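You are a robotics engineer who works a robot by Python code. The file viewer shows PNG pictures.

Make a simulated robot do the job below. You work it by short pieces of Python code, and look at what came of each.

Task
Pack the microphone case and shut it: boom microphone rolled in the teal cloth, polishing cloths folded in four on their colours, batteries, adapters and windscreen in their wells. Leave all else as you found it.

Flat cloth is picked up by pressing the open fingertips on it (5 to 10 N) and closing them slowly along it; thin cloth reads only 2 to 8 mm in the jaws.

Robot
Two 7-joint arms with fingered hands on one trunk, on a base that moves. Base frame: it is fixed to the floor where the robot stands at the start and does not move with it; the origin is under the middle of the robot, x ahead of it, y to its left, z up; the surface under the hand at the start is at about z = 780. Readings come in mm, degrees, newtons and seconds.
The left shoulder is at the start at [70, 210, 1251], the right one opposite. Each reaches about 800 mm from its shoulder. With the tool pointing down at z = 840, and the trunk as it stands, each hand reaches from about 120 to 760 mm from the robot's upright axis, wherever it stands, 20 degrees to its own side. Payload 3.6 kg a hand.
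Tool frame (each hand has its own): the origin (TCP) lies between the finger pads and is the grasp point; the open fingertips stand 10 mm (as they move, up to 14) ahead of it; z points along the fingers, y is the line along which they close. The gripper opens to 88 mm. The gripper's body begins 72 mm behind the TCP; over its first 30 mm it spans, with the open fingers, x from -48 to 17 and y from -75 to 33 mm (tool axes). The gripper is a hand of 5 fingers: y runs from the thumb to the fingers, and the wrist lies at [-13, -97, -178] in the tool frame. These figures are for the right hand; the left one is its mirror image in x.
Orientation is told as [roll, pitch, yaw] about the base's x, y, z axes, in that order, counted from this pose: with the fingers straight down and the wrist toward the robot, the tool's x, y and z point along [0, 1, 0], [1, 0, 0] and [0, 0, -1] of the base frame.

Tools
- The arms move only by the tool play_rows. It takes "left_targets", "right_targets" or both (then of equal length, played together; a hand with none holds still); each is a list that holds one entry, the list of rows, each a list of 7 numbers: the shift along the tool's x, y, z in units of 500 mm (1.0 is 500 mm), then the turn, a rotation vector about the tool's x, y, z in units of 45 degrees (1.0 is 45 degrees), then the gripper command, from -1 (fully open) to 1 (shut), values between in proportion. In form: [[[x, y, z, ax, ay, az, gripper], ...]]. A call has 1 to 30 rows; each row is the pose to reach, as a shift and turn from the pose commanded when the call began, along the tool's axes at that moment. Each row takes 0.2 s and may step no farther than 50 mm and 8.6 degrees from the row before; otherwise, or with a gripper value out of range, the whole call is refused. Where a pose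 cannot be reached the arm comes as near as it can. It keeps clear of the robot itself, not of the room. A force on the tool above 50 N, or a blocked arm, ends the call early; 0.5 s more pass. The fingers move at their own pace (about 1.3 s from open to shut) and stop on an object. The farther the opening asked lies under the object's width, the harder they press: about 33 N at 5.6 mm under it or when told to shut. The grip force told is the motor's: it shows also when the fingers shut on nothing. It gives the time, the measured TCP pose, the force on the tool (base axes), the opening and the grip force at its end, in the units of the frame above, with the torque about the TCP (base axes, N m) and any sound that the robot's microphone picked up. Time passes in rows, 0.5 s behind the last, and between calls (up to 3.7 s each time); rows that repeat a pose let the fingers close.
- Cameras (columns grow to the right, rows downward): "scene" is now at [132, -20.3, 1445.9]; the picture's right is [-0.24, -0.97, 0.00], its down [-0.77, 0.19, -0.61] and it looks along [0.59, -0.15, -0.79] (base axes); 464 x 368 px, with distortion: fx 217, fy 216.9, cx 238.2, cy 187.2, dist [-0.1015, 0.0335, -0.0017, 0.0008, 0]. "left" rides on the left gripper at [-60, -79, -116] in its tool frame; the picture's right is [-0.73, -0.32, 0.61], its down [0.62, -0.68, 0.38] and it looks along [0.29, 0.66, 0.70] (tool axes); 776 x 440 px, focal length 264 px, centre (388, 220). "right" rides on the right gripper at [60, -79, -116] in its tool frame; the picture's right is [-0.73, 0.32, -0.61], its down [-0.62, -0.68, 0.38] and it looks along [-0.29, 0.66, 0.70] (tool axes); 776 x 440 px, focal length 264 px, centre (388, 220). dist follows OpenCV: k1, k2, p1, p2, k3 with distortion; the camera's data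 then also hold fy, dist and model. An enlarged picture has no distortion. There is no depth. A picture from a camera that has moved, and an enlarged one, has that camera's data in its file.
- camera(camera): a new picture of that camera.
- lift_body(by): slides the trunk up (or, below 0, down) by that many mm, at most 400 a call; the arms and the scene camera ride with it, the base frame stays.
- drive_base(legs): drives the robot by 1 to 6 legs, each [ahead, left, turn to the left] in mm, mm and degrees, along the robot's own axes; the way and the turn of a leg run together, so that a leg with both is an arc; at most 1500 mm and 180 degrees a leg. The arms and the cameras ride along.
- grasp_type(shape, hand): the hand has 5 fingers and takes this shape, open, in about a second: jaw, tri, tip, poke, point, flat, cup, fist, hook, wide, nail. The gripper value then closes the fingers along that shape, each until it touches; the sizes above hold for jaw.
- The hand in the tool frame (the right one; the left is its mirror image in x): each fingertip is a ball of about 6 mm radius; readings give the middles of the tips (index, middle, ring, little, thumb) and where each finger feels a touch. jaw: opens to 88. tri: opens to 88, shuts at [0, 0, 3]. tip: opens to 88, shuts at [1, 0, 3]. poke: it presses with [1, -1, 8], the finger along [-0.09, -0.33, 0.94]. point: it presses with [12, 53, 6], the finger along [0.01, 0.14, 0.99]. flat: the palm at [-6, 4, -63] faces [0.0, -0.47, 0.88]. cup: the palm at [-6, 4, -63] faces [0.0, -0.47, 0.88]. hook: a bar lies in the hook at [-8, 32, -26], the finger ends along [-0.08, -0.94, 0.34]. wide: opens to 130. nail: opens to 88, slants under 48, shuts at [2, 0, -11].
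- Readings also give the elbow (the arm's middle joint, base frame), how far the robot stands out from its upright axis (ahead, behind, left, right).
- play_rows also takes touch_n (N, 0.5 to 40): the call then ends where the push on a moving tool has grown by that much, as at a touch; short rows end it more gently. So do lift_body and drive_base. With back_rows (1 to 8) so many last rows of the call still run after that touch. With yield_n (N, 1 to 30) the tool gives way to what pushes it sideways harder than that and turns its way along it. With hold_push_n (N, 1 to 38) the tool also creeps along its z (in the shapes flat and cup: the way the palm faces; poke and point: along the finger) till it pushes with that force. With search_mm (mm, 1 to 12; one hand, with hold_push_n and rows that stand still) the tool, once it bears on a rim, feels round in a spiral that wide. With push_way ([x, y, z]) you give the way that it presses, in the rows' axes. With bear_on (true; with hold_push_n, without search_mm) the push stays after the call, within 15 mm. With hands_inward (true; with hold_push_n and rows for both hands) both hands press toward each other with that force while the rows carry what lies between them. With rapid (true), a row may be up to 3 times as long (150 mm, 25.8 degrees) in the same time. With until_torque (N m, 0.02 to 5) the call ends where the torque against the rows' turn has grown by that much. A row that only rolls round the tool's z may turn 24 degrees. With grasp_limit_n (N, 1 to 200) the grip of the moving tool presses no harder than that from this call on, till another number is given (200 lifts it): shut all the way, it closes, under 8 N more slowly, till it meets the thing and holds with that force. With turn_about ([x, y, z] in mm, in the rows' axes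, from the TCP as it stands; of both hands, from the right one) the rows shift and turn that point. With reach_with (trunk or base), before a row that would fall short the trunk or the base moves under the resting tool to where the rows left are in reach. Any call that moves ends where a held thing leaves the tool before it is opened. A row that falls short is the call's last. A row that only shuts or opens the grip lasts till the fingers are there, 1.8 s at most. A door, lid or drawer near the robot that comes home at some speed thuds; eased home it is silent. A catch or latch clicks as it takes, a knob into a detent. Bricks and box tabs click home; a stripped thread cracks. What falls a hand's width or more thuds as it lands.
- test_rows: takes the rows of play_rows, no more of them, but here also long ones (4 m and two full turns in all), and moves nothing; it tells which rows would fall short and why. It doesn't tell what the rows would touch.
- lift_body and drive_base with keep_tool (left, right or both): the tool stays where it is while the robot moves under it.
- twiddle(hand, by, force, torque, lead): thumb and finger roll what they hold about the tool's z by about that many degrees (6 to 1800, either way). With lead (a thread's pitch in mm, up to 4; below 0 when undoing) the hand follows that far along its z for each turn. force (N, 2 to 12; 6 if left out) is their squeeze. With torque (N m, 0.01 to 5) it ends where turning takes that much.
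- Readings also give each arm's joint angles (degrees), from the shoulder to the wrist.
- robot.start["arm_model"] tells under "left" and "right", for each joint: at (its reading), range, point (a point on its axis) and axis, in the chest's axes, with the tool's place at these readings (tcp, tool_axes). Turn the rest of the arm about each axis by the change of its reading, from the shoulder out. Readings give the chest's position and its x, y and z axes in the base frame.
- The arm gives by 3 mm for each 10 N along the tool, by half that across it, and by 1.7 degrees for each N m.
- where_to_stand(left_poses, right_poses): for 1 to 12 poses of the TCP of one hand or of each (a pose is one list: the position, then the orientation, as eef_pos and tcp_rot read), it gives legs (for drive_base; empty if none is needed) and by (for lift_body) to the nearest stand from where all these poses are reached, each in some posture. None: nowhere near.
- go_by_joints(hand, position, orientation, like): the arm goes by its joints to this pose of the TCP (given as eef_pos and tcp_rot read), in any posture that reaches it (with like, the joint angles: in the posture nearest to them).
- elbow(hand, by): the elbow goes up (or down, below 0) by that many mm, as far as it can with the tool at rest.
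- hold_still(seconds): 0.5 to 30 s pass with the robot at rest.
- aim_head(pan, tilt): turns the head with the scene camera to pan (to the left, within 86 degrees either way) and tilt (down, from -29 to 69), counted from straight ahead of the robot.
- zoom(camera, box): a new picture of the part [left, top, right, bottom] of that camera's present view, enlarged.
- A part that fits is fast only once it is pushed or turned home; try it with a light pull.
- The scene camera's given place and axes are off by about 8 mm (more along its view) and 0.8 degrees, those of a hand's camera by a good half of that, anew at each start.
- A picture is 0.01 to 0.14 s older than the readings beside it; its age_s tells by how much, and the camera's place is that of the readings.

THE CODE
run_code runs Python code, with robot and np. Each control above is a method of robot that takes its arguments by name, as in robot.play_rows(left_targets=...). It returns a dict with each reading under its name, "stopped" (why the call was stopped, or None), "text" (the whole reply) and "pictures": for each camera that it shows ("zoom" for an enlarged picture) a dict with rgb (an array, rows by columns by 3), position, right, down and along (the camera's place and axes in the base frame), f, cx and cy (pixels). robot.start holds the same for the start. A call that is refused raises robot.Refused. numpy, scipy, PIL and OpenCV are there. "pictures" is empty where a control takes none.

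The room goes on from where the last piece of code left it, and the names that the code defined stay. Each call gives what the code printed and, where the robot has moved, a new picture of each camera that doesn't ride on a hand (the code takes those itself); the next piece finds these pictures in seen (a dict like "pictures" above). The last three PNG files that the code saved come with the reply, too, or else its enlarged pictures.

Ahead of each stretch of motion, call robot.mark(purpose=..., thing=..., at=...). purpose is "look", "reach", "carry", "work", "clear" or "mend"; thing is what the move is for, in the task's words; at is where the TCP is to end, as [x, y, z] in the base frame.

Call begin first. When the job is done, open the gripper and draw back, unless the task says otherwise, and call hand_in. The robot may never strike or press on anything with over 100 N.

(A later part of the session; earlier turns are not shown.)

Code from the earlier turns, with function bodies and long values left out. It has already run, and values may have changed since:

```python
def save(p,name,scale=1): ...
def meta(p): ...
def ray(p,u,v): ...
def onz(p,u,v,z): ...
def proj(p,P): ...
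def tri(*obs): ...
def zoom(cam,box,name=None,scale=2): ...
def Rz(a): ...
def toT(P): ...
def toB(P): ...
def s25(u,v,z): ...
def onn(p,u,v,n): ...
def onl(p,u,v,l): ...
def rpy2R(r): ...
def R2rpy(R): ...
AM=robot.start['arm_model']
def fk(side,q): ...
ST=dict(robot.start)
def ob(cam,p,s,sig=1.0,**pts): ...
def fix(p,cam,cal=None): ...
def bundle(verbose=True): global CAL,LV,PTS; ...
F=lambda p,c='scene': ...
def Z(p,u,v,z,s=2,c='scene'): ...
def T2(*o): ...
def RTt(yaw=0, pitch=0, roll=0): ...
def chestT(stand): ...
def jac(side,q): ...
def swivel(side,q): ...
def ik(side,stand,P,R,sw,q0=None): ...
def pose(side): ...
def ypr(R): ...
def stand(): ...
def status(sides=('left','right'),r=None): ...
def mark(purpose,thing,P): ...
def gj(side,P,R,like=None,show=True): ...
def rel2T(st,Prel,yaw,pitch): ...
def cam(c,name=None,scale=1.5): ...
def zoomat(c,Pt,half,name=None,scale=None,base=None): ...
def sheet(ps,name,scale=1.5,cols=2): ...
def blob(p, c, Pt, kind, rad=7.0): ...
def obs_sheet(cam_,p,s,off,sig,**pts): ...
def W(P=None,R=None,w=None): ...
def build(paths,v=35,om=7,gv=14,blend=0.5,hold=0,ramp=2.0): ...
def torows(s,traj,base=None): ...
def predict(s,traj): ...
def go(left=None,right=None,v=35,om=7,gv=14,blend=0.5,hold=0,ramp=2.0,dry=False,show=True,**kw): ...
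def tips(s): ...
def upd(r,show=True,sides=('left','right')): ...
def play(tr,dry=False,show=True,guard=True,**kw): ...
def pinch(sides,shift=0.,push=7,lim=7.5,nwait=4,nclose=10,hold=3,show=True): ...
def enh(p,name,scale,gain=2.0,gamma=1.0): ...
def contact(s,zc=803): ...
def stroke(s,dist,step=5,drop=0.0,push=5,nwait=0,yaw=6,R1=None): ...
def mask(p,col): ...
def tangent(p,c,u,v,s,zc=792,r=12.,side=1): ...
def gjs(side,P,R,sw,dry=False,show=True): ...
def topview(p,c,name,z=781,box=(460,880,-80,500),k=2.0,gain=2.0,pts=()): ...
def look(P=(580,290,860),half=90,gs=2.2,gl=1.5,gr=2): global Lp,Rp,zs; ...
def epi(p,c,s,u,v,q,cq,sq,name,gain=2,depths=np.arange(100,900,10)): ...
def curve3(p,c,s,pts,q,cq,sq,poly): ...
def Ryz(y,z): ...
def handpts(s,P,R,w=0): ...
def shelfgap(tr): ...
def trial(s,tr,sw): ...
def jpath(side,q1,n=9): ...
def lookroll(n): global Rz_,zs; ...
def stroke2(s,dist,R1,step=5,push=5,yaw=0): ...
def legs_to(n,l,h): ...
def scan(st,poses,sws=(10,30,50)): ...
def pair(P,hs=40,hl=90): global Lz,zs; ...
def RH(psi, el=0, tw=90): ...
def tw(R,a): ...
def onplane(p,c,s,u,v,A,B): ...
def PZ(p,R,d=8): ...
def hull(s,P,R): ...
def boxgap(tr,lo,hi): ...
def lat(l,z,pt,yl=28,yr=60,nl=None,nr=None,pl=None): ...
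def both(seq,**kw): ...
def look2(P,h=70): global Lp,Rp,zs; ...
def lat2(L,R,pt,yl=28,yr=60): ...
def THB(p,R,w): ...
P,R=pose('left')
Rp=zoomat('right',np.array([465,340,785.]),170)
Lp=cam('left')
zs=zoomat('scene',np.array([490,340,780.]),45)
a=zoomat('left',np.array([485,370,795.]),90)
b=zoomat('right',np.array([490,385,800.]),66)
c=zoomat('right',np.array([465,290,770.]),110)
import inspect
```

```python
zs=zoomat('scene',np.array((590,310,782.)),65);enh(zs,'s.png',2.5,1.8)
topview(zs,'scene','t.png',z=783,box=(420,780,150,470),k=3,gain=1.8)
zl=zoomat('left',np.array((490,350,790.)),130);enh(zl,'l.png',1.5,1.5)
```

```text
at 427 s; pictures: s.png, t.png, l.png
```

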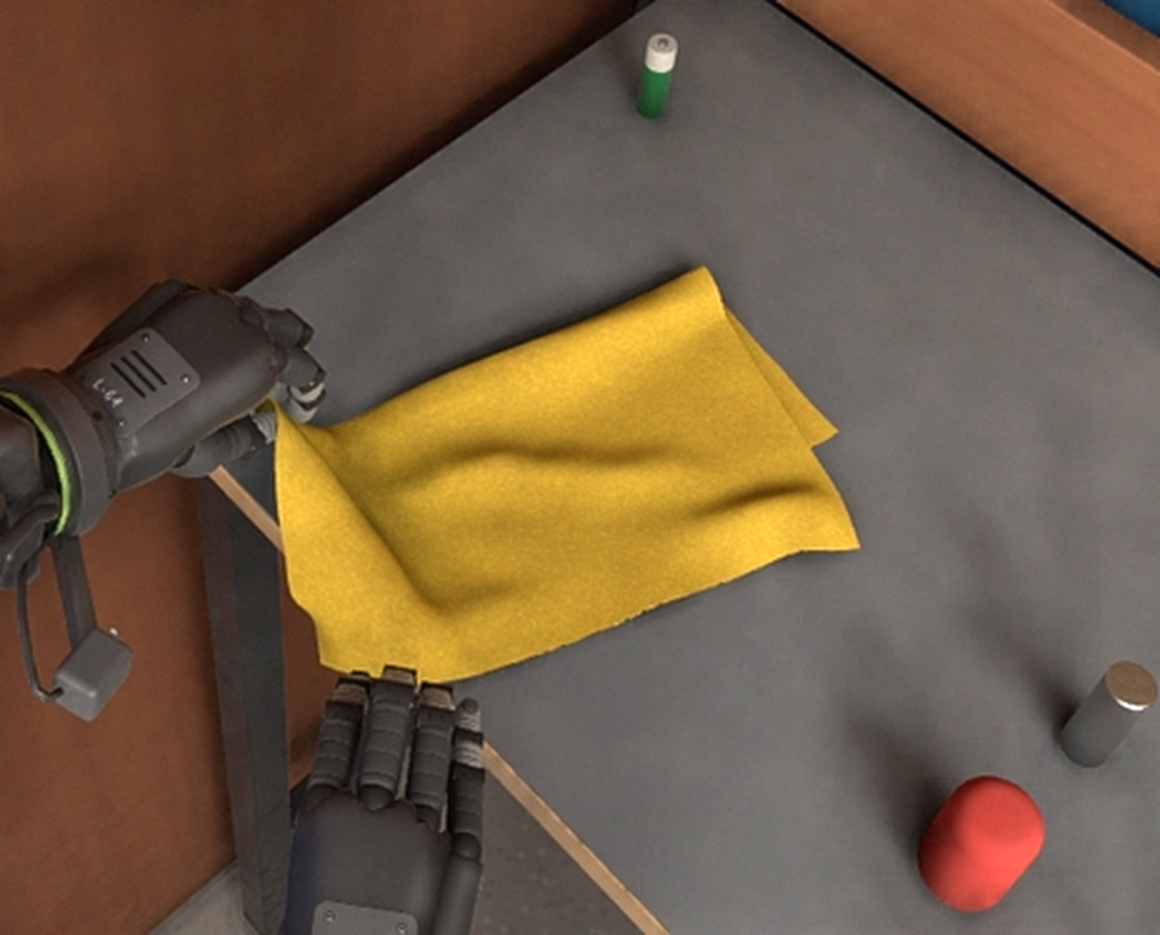

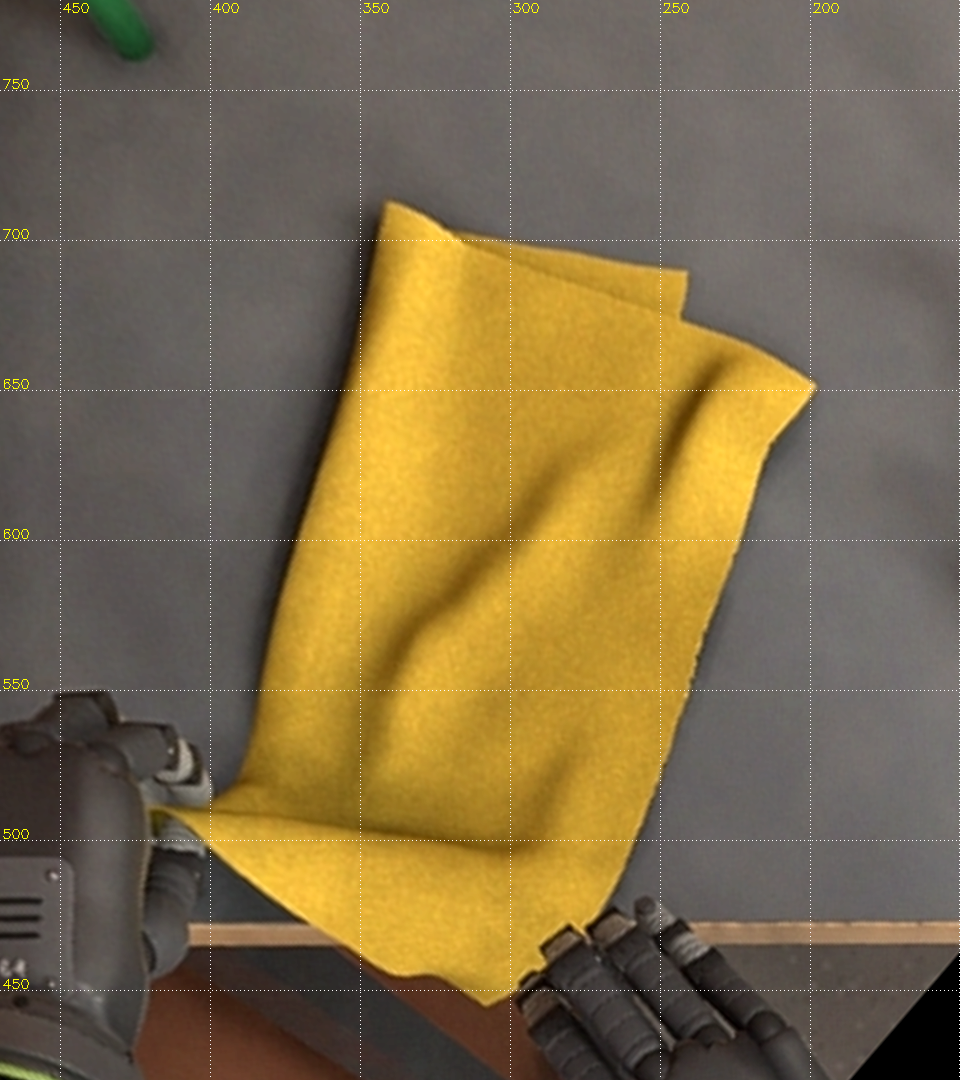

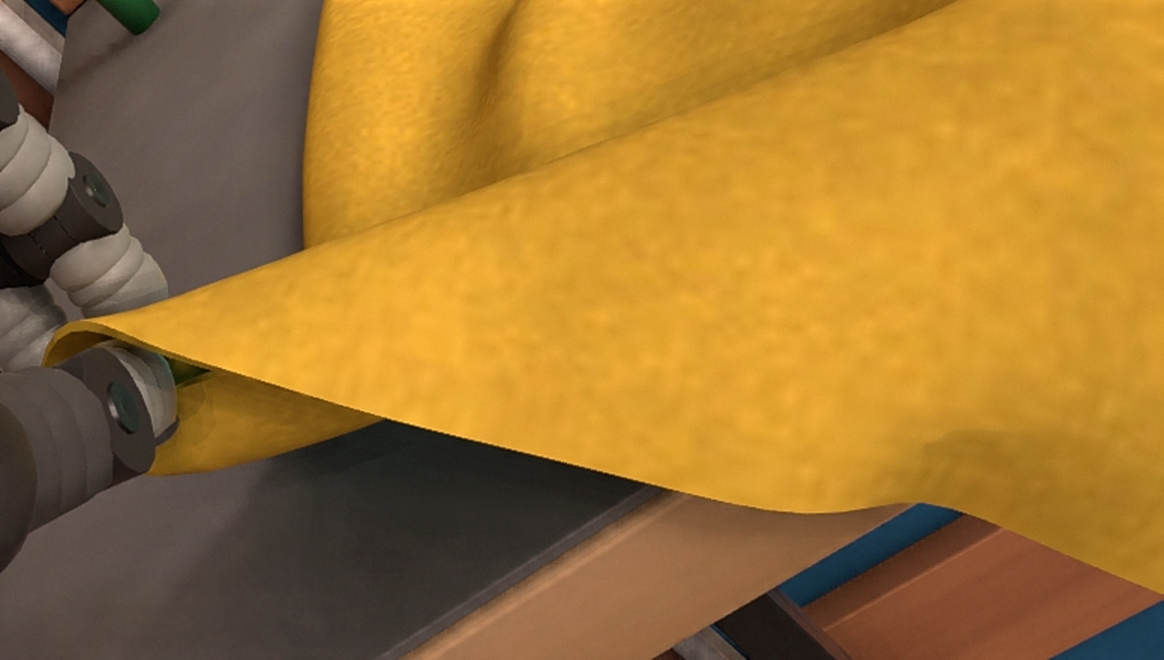

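```python
print(T2((Lp,'left',1.5,953,497),(Rp,'right',1.5,440,400)))
print(tips('left').round(1))
zr=zoomat('right',np.array((480,350,790.)),110);enh(zr,'r.png',1.5,1.6)
zl=zoomat('left',np.array((480,340,785.)),210);enh(zl,'l.png',1.5,1.5)
```

```text
(array([459.3, 322.6, 752.8]), [0.1, 0.1])
[[509.2 387.  823.4]
 [508.1 401.9 824.8]
 [503.8 415.7 825.6]
 [499.3 427.4 835.7]
 [496.4 391.5 819.9]]
at 427 s; pictures: r.png, l.png
```

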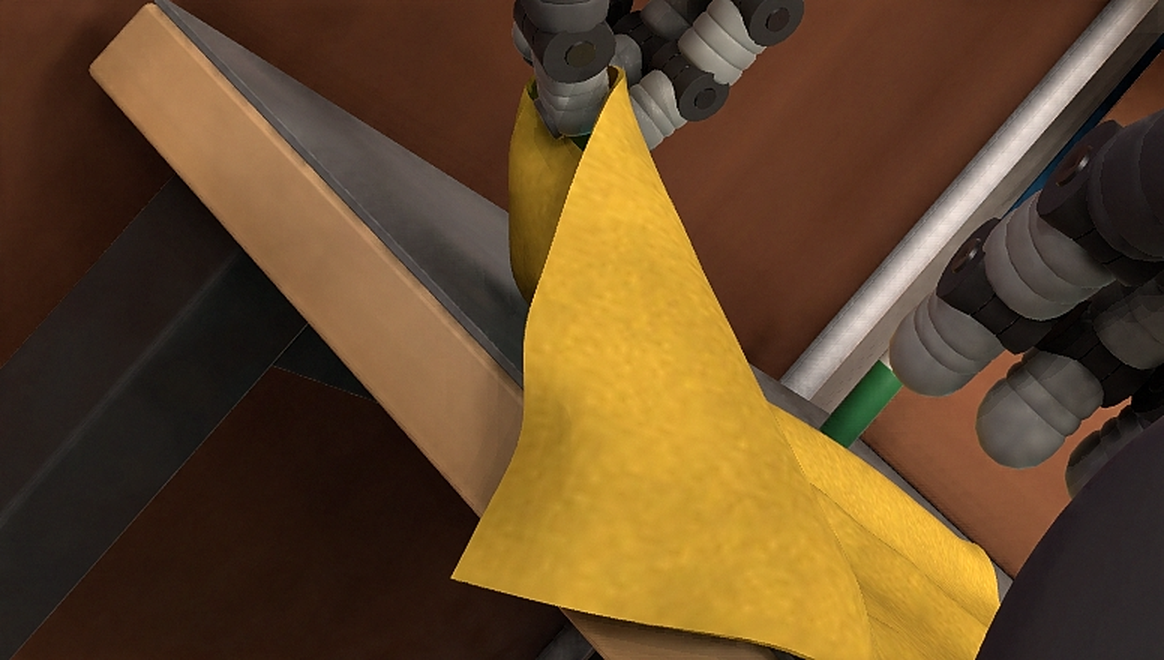

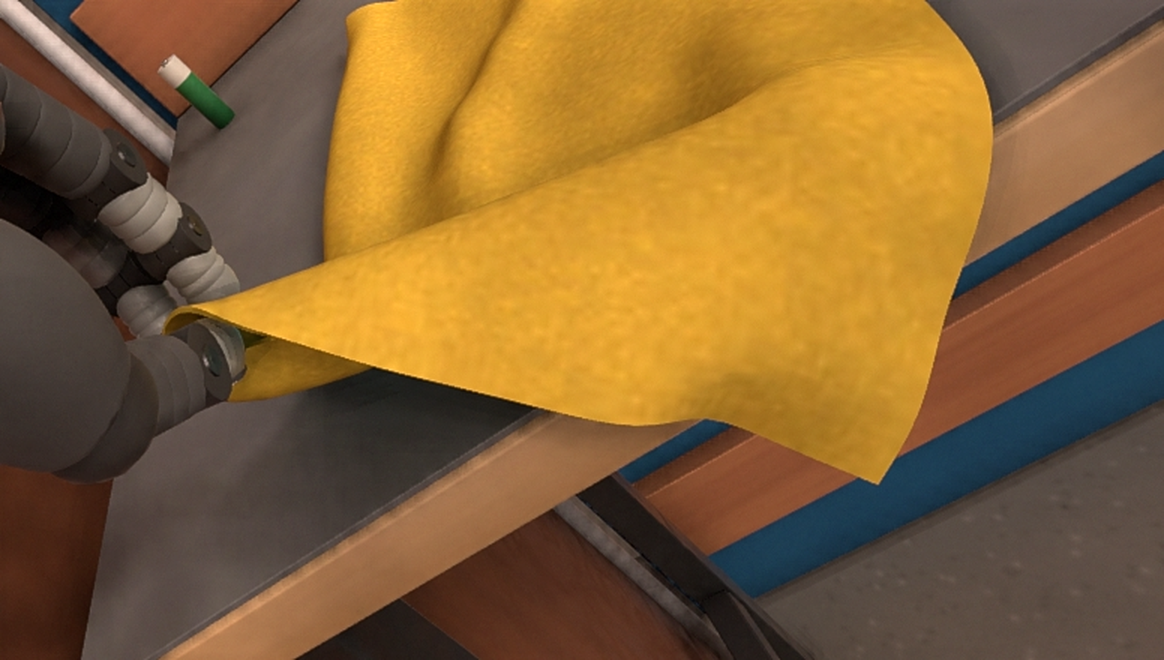

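```python
c=curve3(zr,'right',1.5,[(612,70),(605,105),(580,170),(550,250),(527,320),(524,390),(518,445),(490,505),(452,578)],zl,'left',1.5,[(165,325),(185,308),(230,322),(300,347),(400,375),(530,405),(630,426),(700,419),(760,435),(878,484)])
print(c.round(1)); print(np.linalg.norm(np.diff(c[:,:3],axis=0),axis=1).sum())
```

```text
[[417.7 328.9 826.8   0. ]
 [420.8 328.9 822.8   0.3]
 [424.5 327.8 814.2   0. ]
 [427.8 325.6 803.5   0. ]
 [433.  324.7 793.9   0. ]
 [439.8 323.6 784.9   2.2]
 [445.3 322.9 777.2   3.5]
 [451.4 323.  766.9   2.2]
 [458.5 323.  753.6   0.1]]
84.74600915826917
at 427 s; pictures: none, as the robot has not moved
```

```python
c=curve3(zs,'scene',2.5,[(274,402),(275,440),(278,490),(283,540),(290,590),(305,612),(317,630),(321,662)],zl,'left',1.5,[(165,325),(185,308),(230,322),(300,347),(400,375),(530,405),(630,426),(700,419),(760,435),(878,484)])
print(c.round(1)); print(np.linalg.norm(np.diff(c[:,:3],axis=0),axis=1).sum())
print(T2((zr,'right',1.5,614,69),(zl,'left',1.5,185,308)))
```

```text
[[493.  393.9 828.8   0. ]
 [483.5 381.9 823.3   0.1]
 [473.3 368.6 811.2   0.3]
 [463.8 354.2 799.2   0.1]
 [454.1 338.6 789.8   0.1]
 [455.8 331.2 778.8   0. ]
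 [458.6 327.  764.3   0.2]
 [456.2 321.3 752.9   5.9]]
120.24864387582939
(array([492.3, 391.7, 828.7]), [0.6, 0.6])
at 427 s; pictures: none, as the robot has not moved
```

```python
P,R=pose('left')
tr=build({'left':[W((472,388,895),R)]},v=20)
print(predict('left',tr['left'])[-1].round())
mark('reach','yellow cloth',(472,388,895))
play(tr)
look2((500,340,820),75)
```

```text
[  19.  321. 1063.   48.    0.    5.   33.  -27.   93. -122.   18.  149.]
 t=428.8 L P [471.3 387.1 895.3] ypr [-0.1 30.   3.1] w 7.8 gf 9.8 F [-0.3  0.1  0.5] elb [  19.  318. 1061.] sw 47 q [5, 33, -26, 93, -122, 18, 148]
at 429 s; pictures: scene, s.png, l.png, r.png
```

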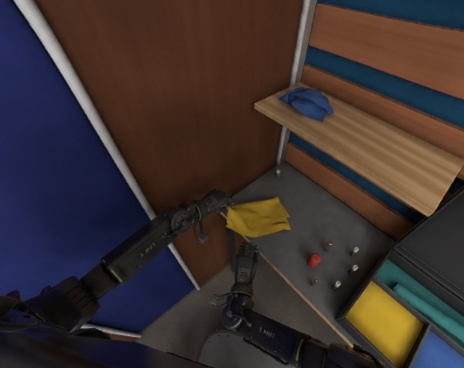

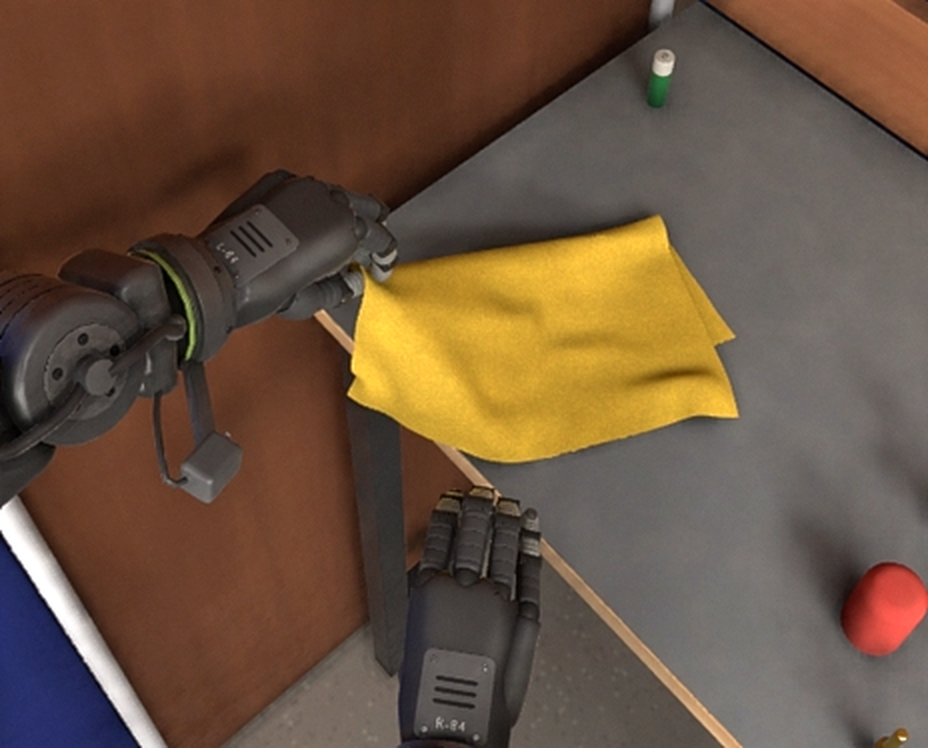

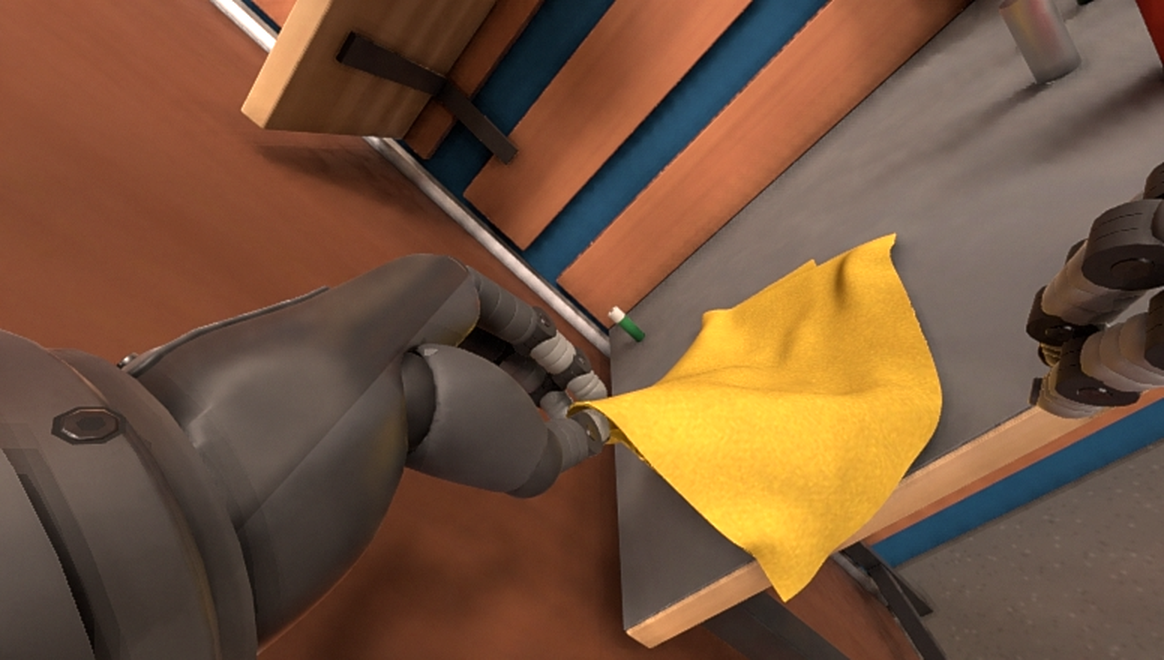

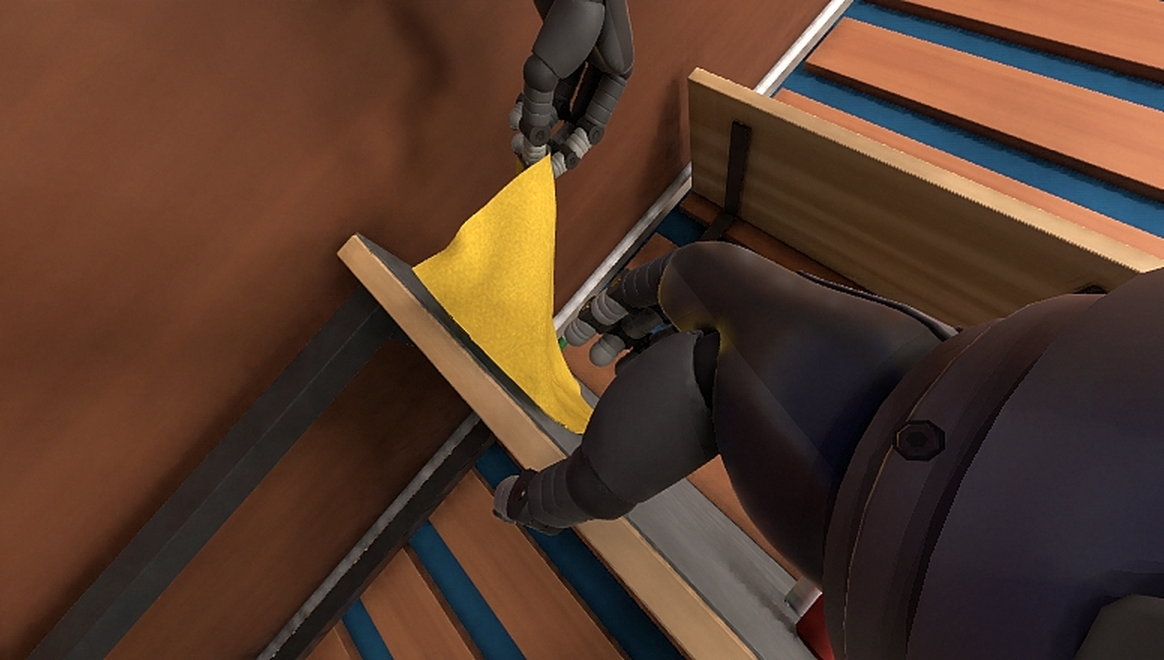

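```python
A_=T2((Lp,'left',1.5,786,601),(Rp,'right',1.5,413,268),(zs,'scene',2,348,394));print(A_)
zl=zoomat('left',np.array((470,375,840.)),110);enh(zl,'l.png',1.5,1.5)
topview(zs,'scene','t.png',z=783,box=(420,780,150,470),k=2.5,gain=1.8)
```

```text
(array([444. , 382.3, 795.2]), [2.3, 0.6, 2.1])
at 429 s; pictures: l.png, t.png
```

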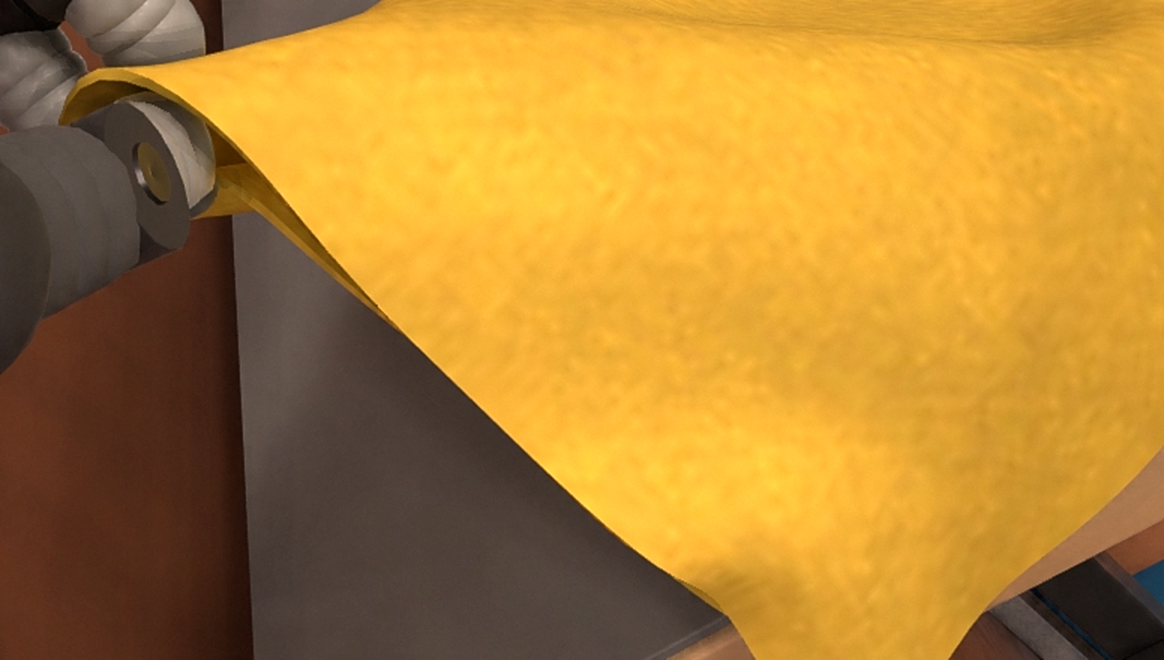

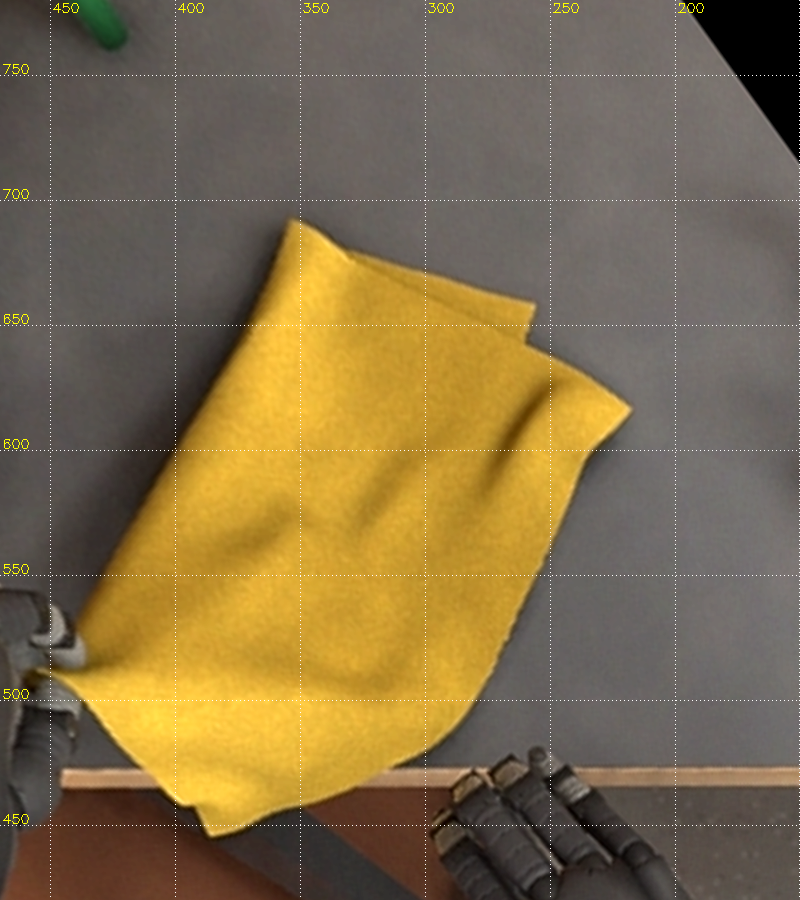

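```python
zl=zoomat('left',np.array((450,378,815.)),70);enh(zl,'l.png',1.5,1.3)
zr=zoomat('right',np.array((455,365,815.)),80);enh(zr,'r.png',1.5,1.6)
z2=zoomat('scene',np.array((460,365,815.)),39);enh(z2,'s.png',2,1.6)
```

```text
at 429 s; pictures: l.png, r.png, s.png
```

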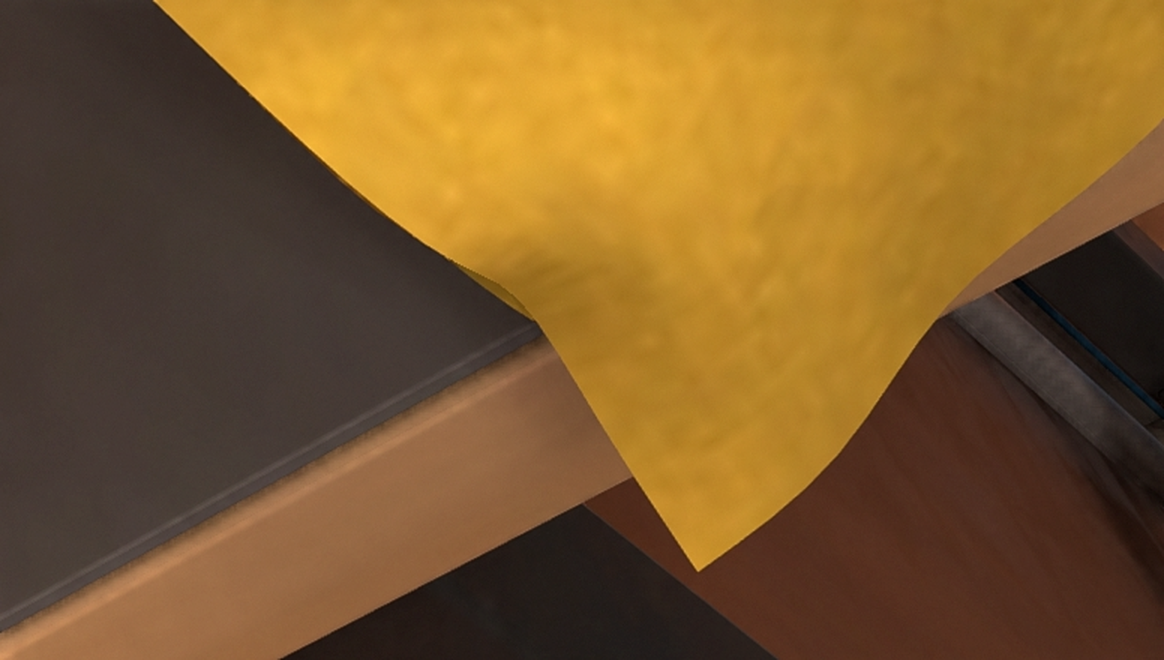

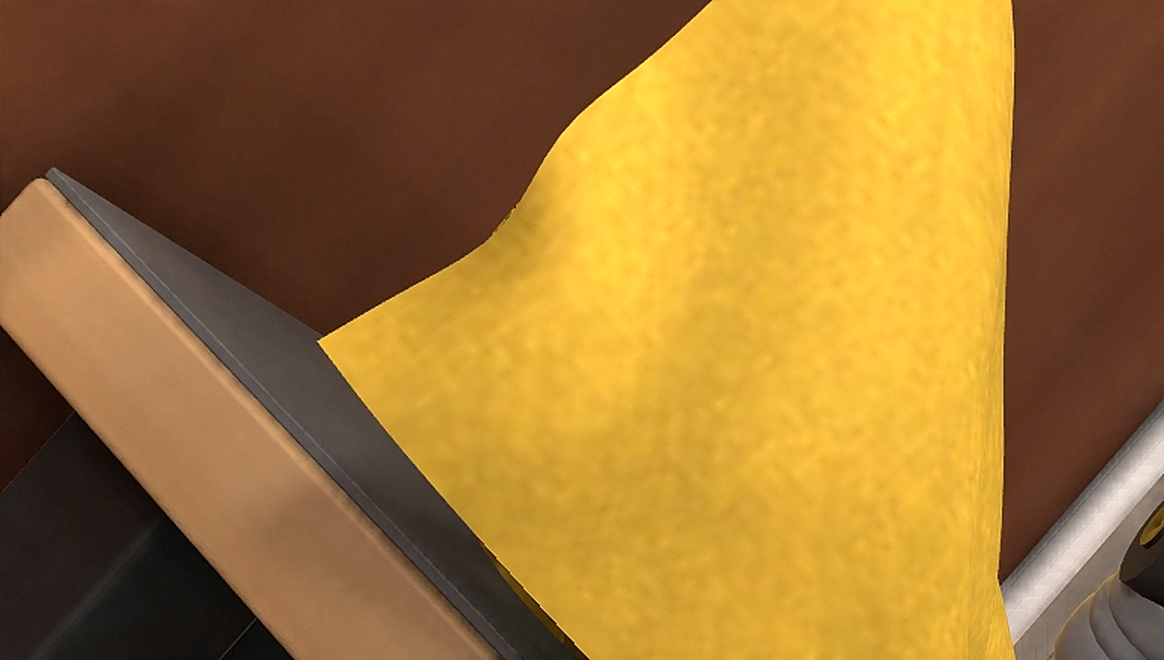

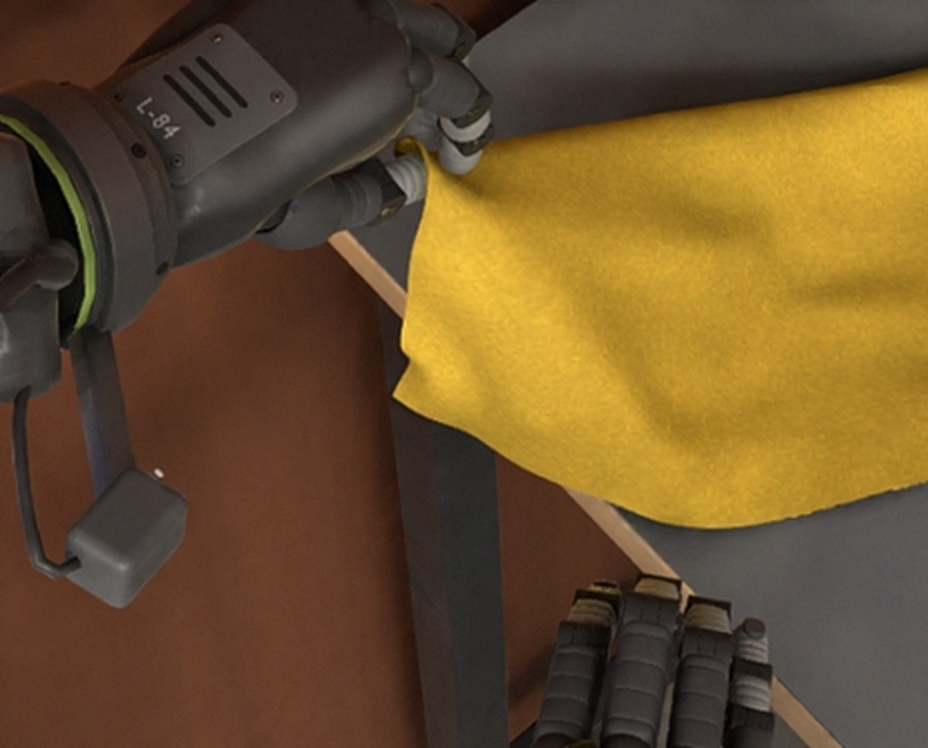

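```python
P,R=pose('left')
for yaw in (0,20,40,60):
    tr=build({'left':[W((505,360,990),RTt(yaw/3,30,0)),W((535,325,1160),RTt(yaw,30,0))]},v=30)
    o=predict('left',tr['left']);print(yaw,o[:,1].max().round(),o[:,4].max().round(1),o[-1].round())
print(AM['left']['range'],AM['right']['range'])
print(stand(),ST['chest position'])
```

```text
0 316.0 0.0 [ 166.  283. 1058.   12.    0.   24.    9.  -11.  121. -148.   75.  172.]
20 313.0 50.2 [ 212.  131. 1054.  -24.   50.   14.  -22.    8.  125. -160.   75.  148.]
40 310.0 96.9 [ 168.  197. 1035.   -6.   97.   14.   -6.   -0.  125. -161.   70.  171.]
60 307.0 146.6 [ 153.   80. 1041.  -27.  147.   -1.  -23.    4.  125. -162.   40.  152.]
[[-66.0, 170.0], [-23.0, 147.0], [-147.0, 147.0], [2.0, 144.0], [-164.0, 164.0], [-81.0, 81.0], [-172.0, 172.0]] [[-66.0, 170.0], [-23.0, 147.0], [-147.0, 147.0], [2.0, 144.0], [-164.0, 164.0], [-81.0, 81.0], [-172.0, 172.0]]
(np.float64(130.88714867100575), np.float64(-47.651383115016095), 35.0, 1324.1) [110.1, -87.7, 1324.1]
at 429 s; pictures: none, as the robot has not moved
```

```python
def best(side,st,P,R,sws=(0,20,40,60,80),q0=None):
    rg=np.array(AM[side]['range']);b=None
    for sw in sws:
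        q,e,E,s=ik(side,st,P,R,sw,q0 if q0 is not None else np.array(ST[side+'_joint angles']))
        m=np.minimum(q-rg[:,0],rg[:,1]-q).min()-e*5
        if b is None or m>b[0]: b=(m,q,E,s,e)
    return b
st=(0,0,0,1400)
for n,l in ((430,0),(430,-120),(500,-60),(500,-200)):
  for yaw,pt in ((0,50),(25,50),(45,50),(25,30)):
    M=np.array([n,l,1140.]);RL=RTt(yaw,pt,0)
    bl=best('left',st,M,RL)
    C=M+Rz(np.radians(yaw))@np.array([-18,-15,-80.])
    out=[]
    for el in(-20,10):
        br=best('right',st,C,RH(yaw-25,el,-90));out.append((el,round(br[0]),round(br[3]),br[1].round()))
    print((n,l),(yaw,pt),'L',round(bl[0]),round(bl[3]),bl[1].round(),'R',*out)
```

```text
(430, 0) (0, 50) L 21 0 [ -6.   8. -50. 123. -69. -56.  59.] R (-20, -367, -38, array([ -17.,  -23.,  -33.,   92., -102.,  -81.,  168.])) (10, -592, -36, array([ -14.,  -23.,  -33.,   91., -117.,  -81.,  172.]))
(430, 0) (25, 50) L -1 -5 [ -1.  -6. -56. 108. -87. -81.  67.] R (-20, -4, -23, array([-12., -13., -43.,  95., -90., -81., 159.])) (10, -395, -14, array([  -8.,   -6.,  -48.,   96., -100.,  -81.,  172.]))
(430, 0) (45, 50) L -93 -26 [  -8.  -23.  -44.   96. -108.  -81.   74.] R (-20, 6, 0, array([ -5.,   7., -53., 108., -71., -75., 154.])) (10, -369, -4, array([ -8.,   6., -50., 105., -90., -67., 172.]))
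(430, 0) (25, 30) L -2 -17 [ -5. -17. -46. 115. -73. -81.  49.] R (-20, -4, -23, array([-12., -13., -43.,  95., -90., -81., 159.])) (10, -395, -14, array([  -8.,   -6.,  -48.,   96., -100.,  -81.,  172.]))
(430, -120) (0, 50) L 15 0 [  4.  -8. -63. 103. -76. -66.  65.] R (-20, -29, -38, array([ -16.,  -23.,  -23.,   98., -101.,  -81.,  164.])) (10, -445, -27, array([ -14.,  -14.,  -27.,  100., -109.,  -81.,  172.]))
(430, -120) (25, 50) L -71 -13 [  1. -23. -58.  85. -96. -81.  74.] R (-20, -1, -4, array([-13.,   7., -39., 113., -75., -81., 156.])) (10, -382, 0, array([-10.,   9., -43., 109., -90., -81., 172.]))
(430, -120) (45, 50) L -462 -20 [  -5.  -23.  -52.   88. -105.  -81.   78.] R (-20, 24, 0, array([-21.,  12., -29., 120., -66., -54., 148.])) (10, -374, -19, array([-27.,  -4., -14., 117., -89., -27., 172.]))
(430, -120) (25, 30) L -193 -15 [ -1. -23. -54.  97. -77. -81.  61.] R (-20, -1, -4, array([-13.,   7., -39., 113., -75., -81., 156.])) (10, -382, 0, array([-10.,   9., -43., 109., -90., -81., 172.]))
(500, -60) (0, 50) L 18 0 [  5.  -5. -48. 105. -68. -53.  60.] R (-20, -214, -29, array([ -3., -23., -23.,  84., -96., -81., 165.])) (10, -496, -26, array([  -3.,  -21.,  -26.,   86., -110.,  -81.,  172.]))
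(500, -60) (25, 50) L 0 0 [ 12. -17. -53.  86. -84. -81.  72.] R (-20, -1, -4, array([  0.,  -4., -40.,  96., -75., -81., 156.])) (10, -375, 0, array([ -0.,  -0., -42.,  95., -90., -78., 172.]))
(500, -60) (45, 50) L -288 -13 [   7.  -23.  -43.   82.   82.   81. -103.] R (-20, 23, 0, array([ -6.,   4., -34., 106., -65., -58., 146.])) (10, -342, -11, array([-12.,  -3., -25., 104., -90., -40., 172.]))
(500, -60) (25, 30) L -38 -10 [ 10. -23. -43.  94. -69. -81.  56.] R (-20, -1, -4, array([  0.,  -4., -40.,  96., -75., -81., 156.])) (10, -375, 0, array([ -0.,  -0., -42.,  95., -90., -78., 172.]))
(500, -200) (0, 50) L 4 20 [ 26. -19. -69.  75. -65. -73.  78.] R (-20, -3, -17, array([ -2., -12., -17.,  96., -85., -81., 158.])) (10, -382, -8, array([ -3.,  -5., -22.,  95., -96., -81., 172.]))
(500, -200) (25, 50) L -337 8 [ 20. -23. -61.  71. -79. -81.  81.] R (-20, 19, 0, array([-10.,   3., -19., 110., -67., -62., 148.])) (10, -354, -10, array([-13.,  -4., -11., 107., -90., -46., 172.]))
(500, -200) (45, 50) L -726 -2 [ 13. -23. -54.  74. -89. -81.  82.] R (-20, 30, 20, array([-13.,  17., -16., 114., -48., -46., 142.])) (10, 38, 20, array([-12.,  15., -19.,  94.,  74.,  42.,  33.]))
(500, -200) (25, 30) L -401 6 [ 22. -23. -56.  77. -60. -81.  73.] R (-20, 19, 0, array([-10.,   3., -19., 110., -67., -62., 148.])) (10, -354, -10, array([-13.,  -4., -11., 107., -90., -46., 172.]))
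at 429 s; pictures: none, as the robot has not moved
```

```python
mark('carry','yellow cloth',(471,387,800))
upd(robot.lift_body(by=-95,keep_tool='right'))
look2((520,330,790),70)
topview(zs,'scene','s.png',z=783,box=(400,780,150,470),k=2.5,gain=1.8)
```

```text
t=430.9 L P [471.3 388.  800.9] ypr [-0.  30.1  3.1] w 7.9 gf 10.4 F [-0.7 -0.9 -0.4] elb [ 21. 319. 970.] sw 48 q [5, 33, -27, 92, -121, 18, 148]
 t=430.9 R P [424.5 256.3 804.2] ypr [40.2 48.  -0.3] w 60.5 gf 0.1 F [-0.3  0.2  1.4] elb [ 383. -141.  935.] sw 25 q [14, 7, -81, 84, -72, -72, 99]
Traceback (most recent call last):
  File "code201", line 4, in <module>
    topview(zs,'scene','s.png',z=783,box=(400,780,150,470),k=2.5,gain=1.8)
    ~~~~~~~^^^^^^^^^^^^^^^^^^^^^^^^^^^^^^^^^^^^^^^^^^^^^^^^^^^^^^^^^^^^^^^
  File "code56", line 8, in topview
    y=int((n1-n)*k);im[y,::4]=255;cv2.putText(im,str(n),(2,y-2),0,.45,(255,255,0),1)
                    ~~^^^^^^^
IndexError: index 950 is out of bounds for axis 0 with size 950
at 432 s; pictures: scene, s.png, l.png, r.png
```

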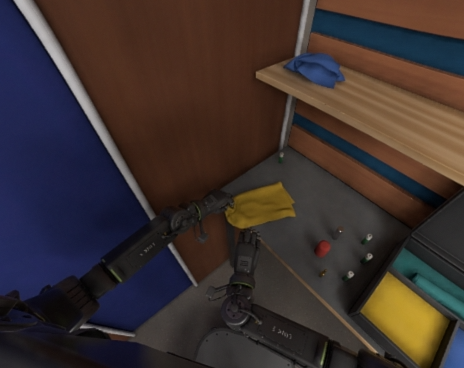

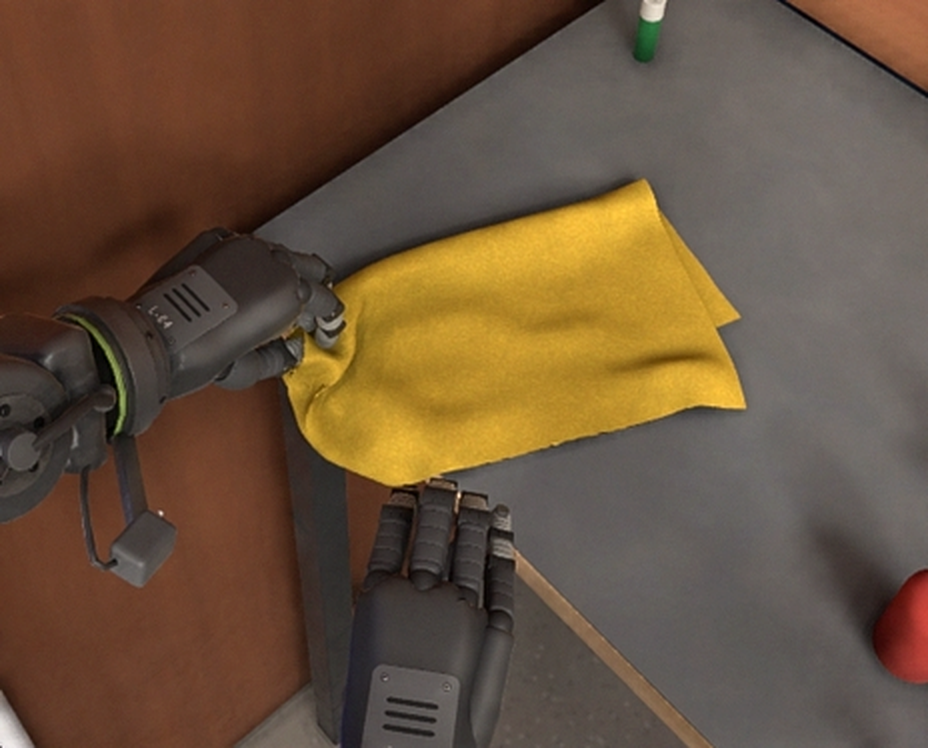

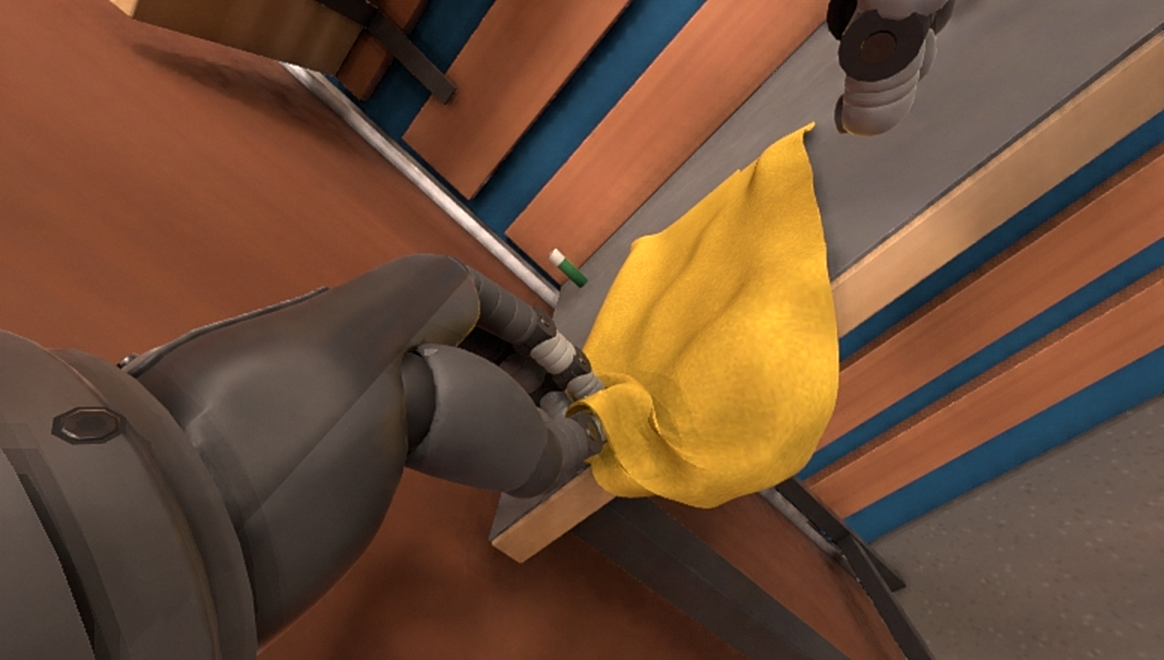

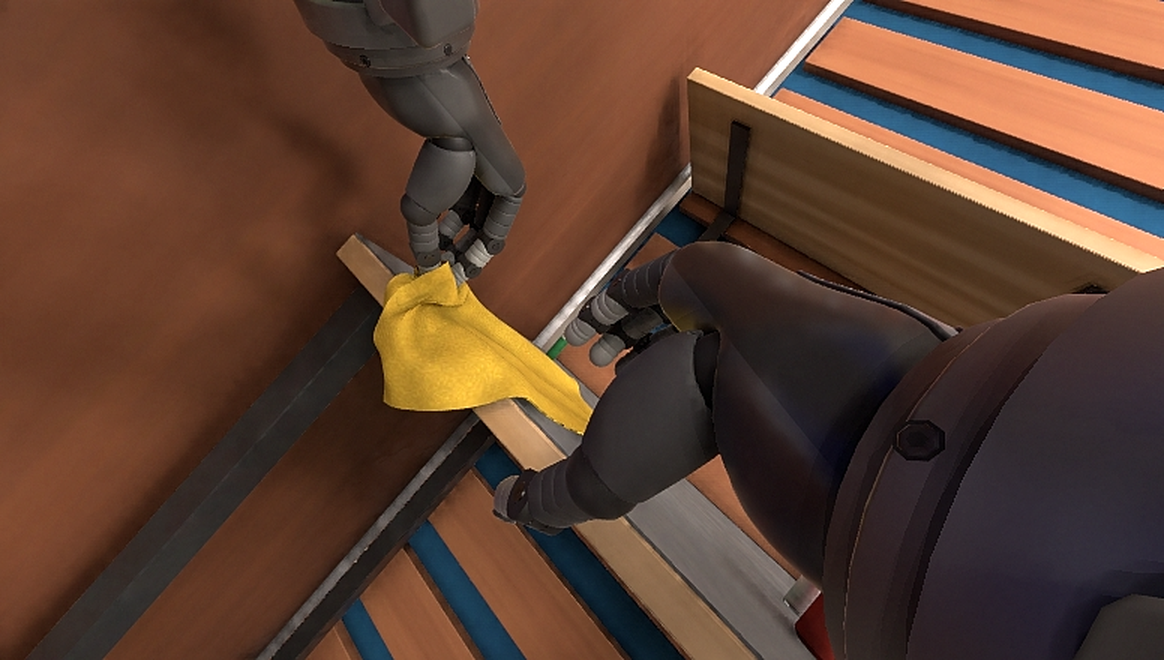

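```python
topview(zs,'scene','s.png',z=783,box=(410,780,160,470),k=2.5,gain=1.8)
zl=zoomat('left',np.array((455,360,775.)),130);enh(zl,'l.png',1.5,1.4)
zr=zoomat('right',np.array((455,350,775.)),90);enh(zr,'r.png',1.5,1.6)
```

```text
at 432 s; pictures: s.png, l.png, r.png
```

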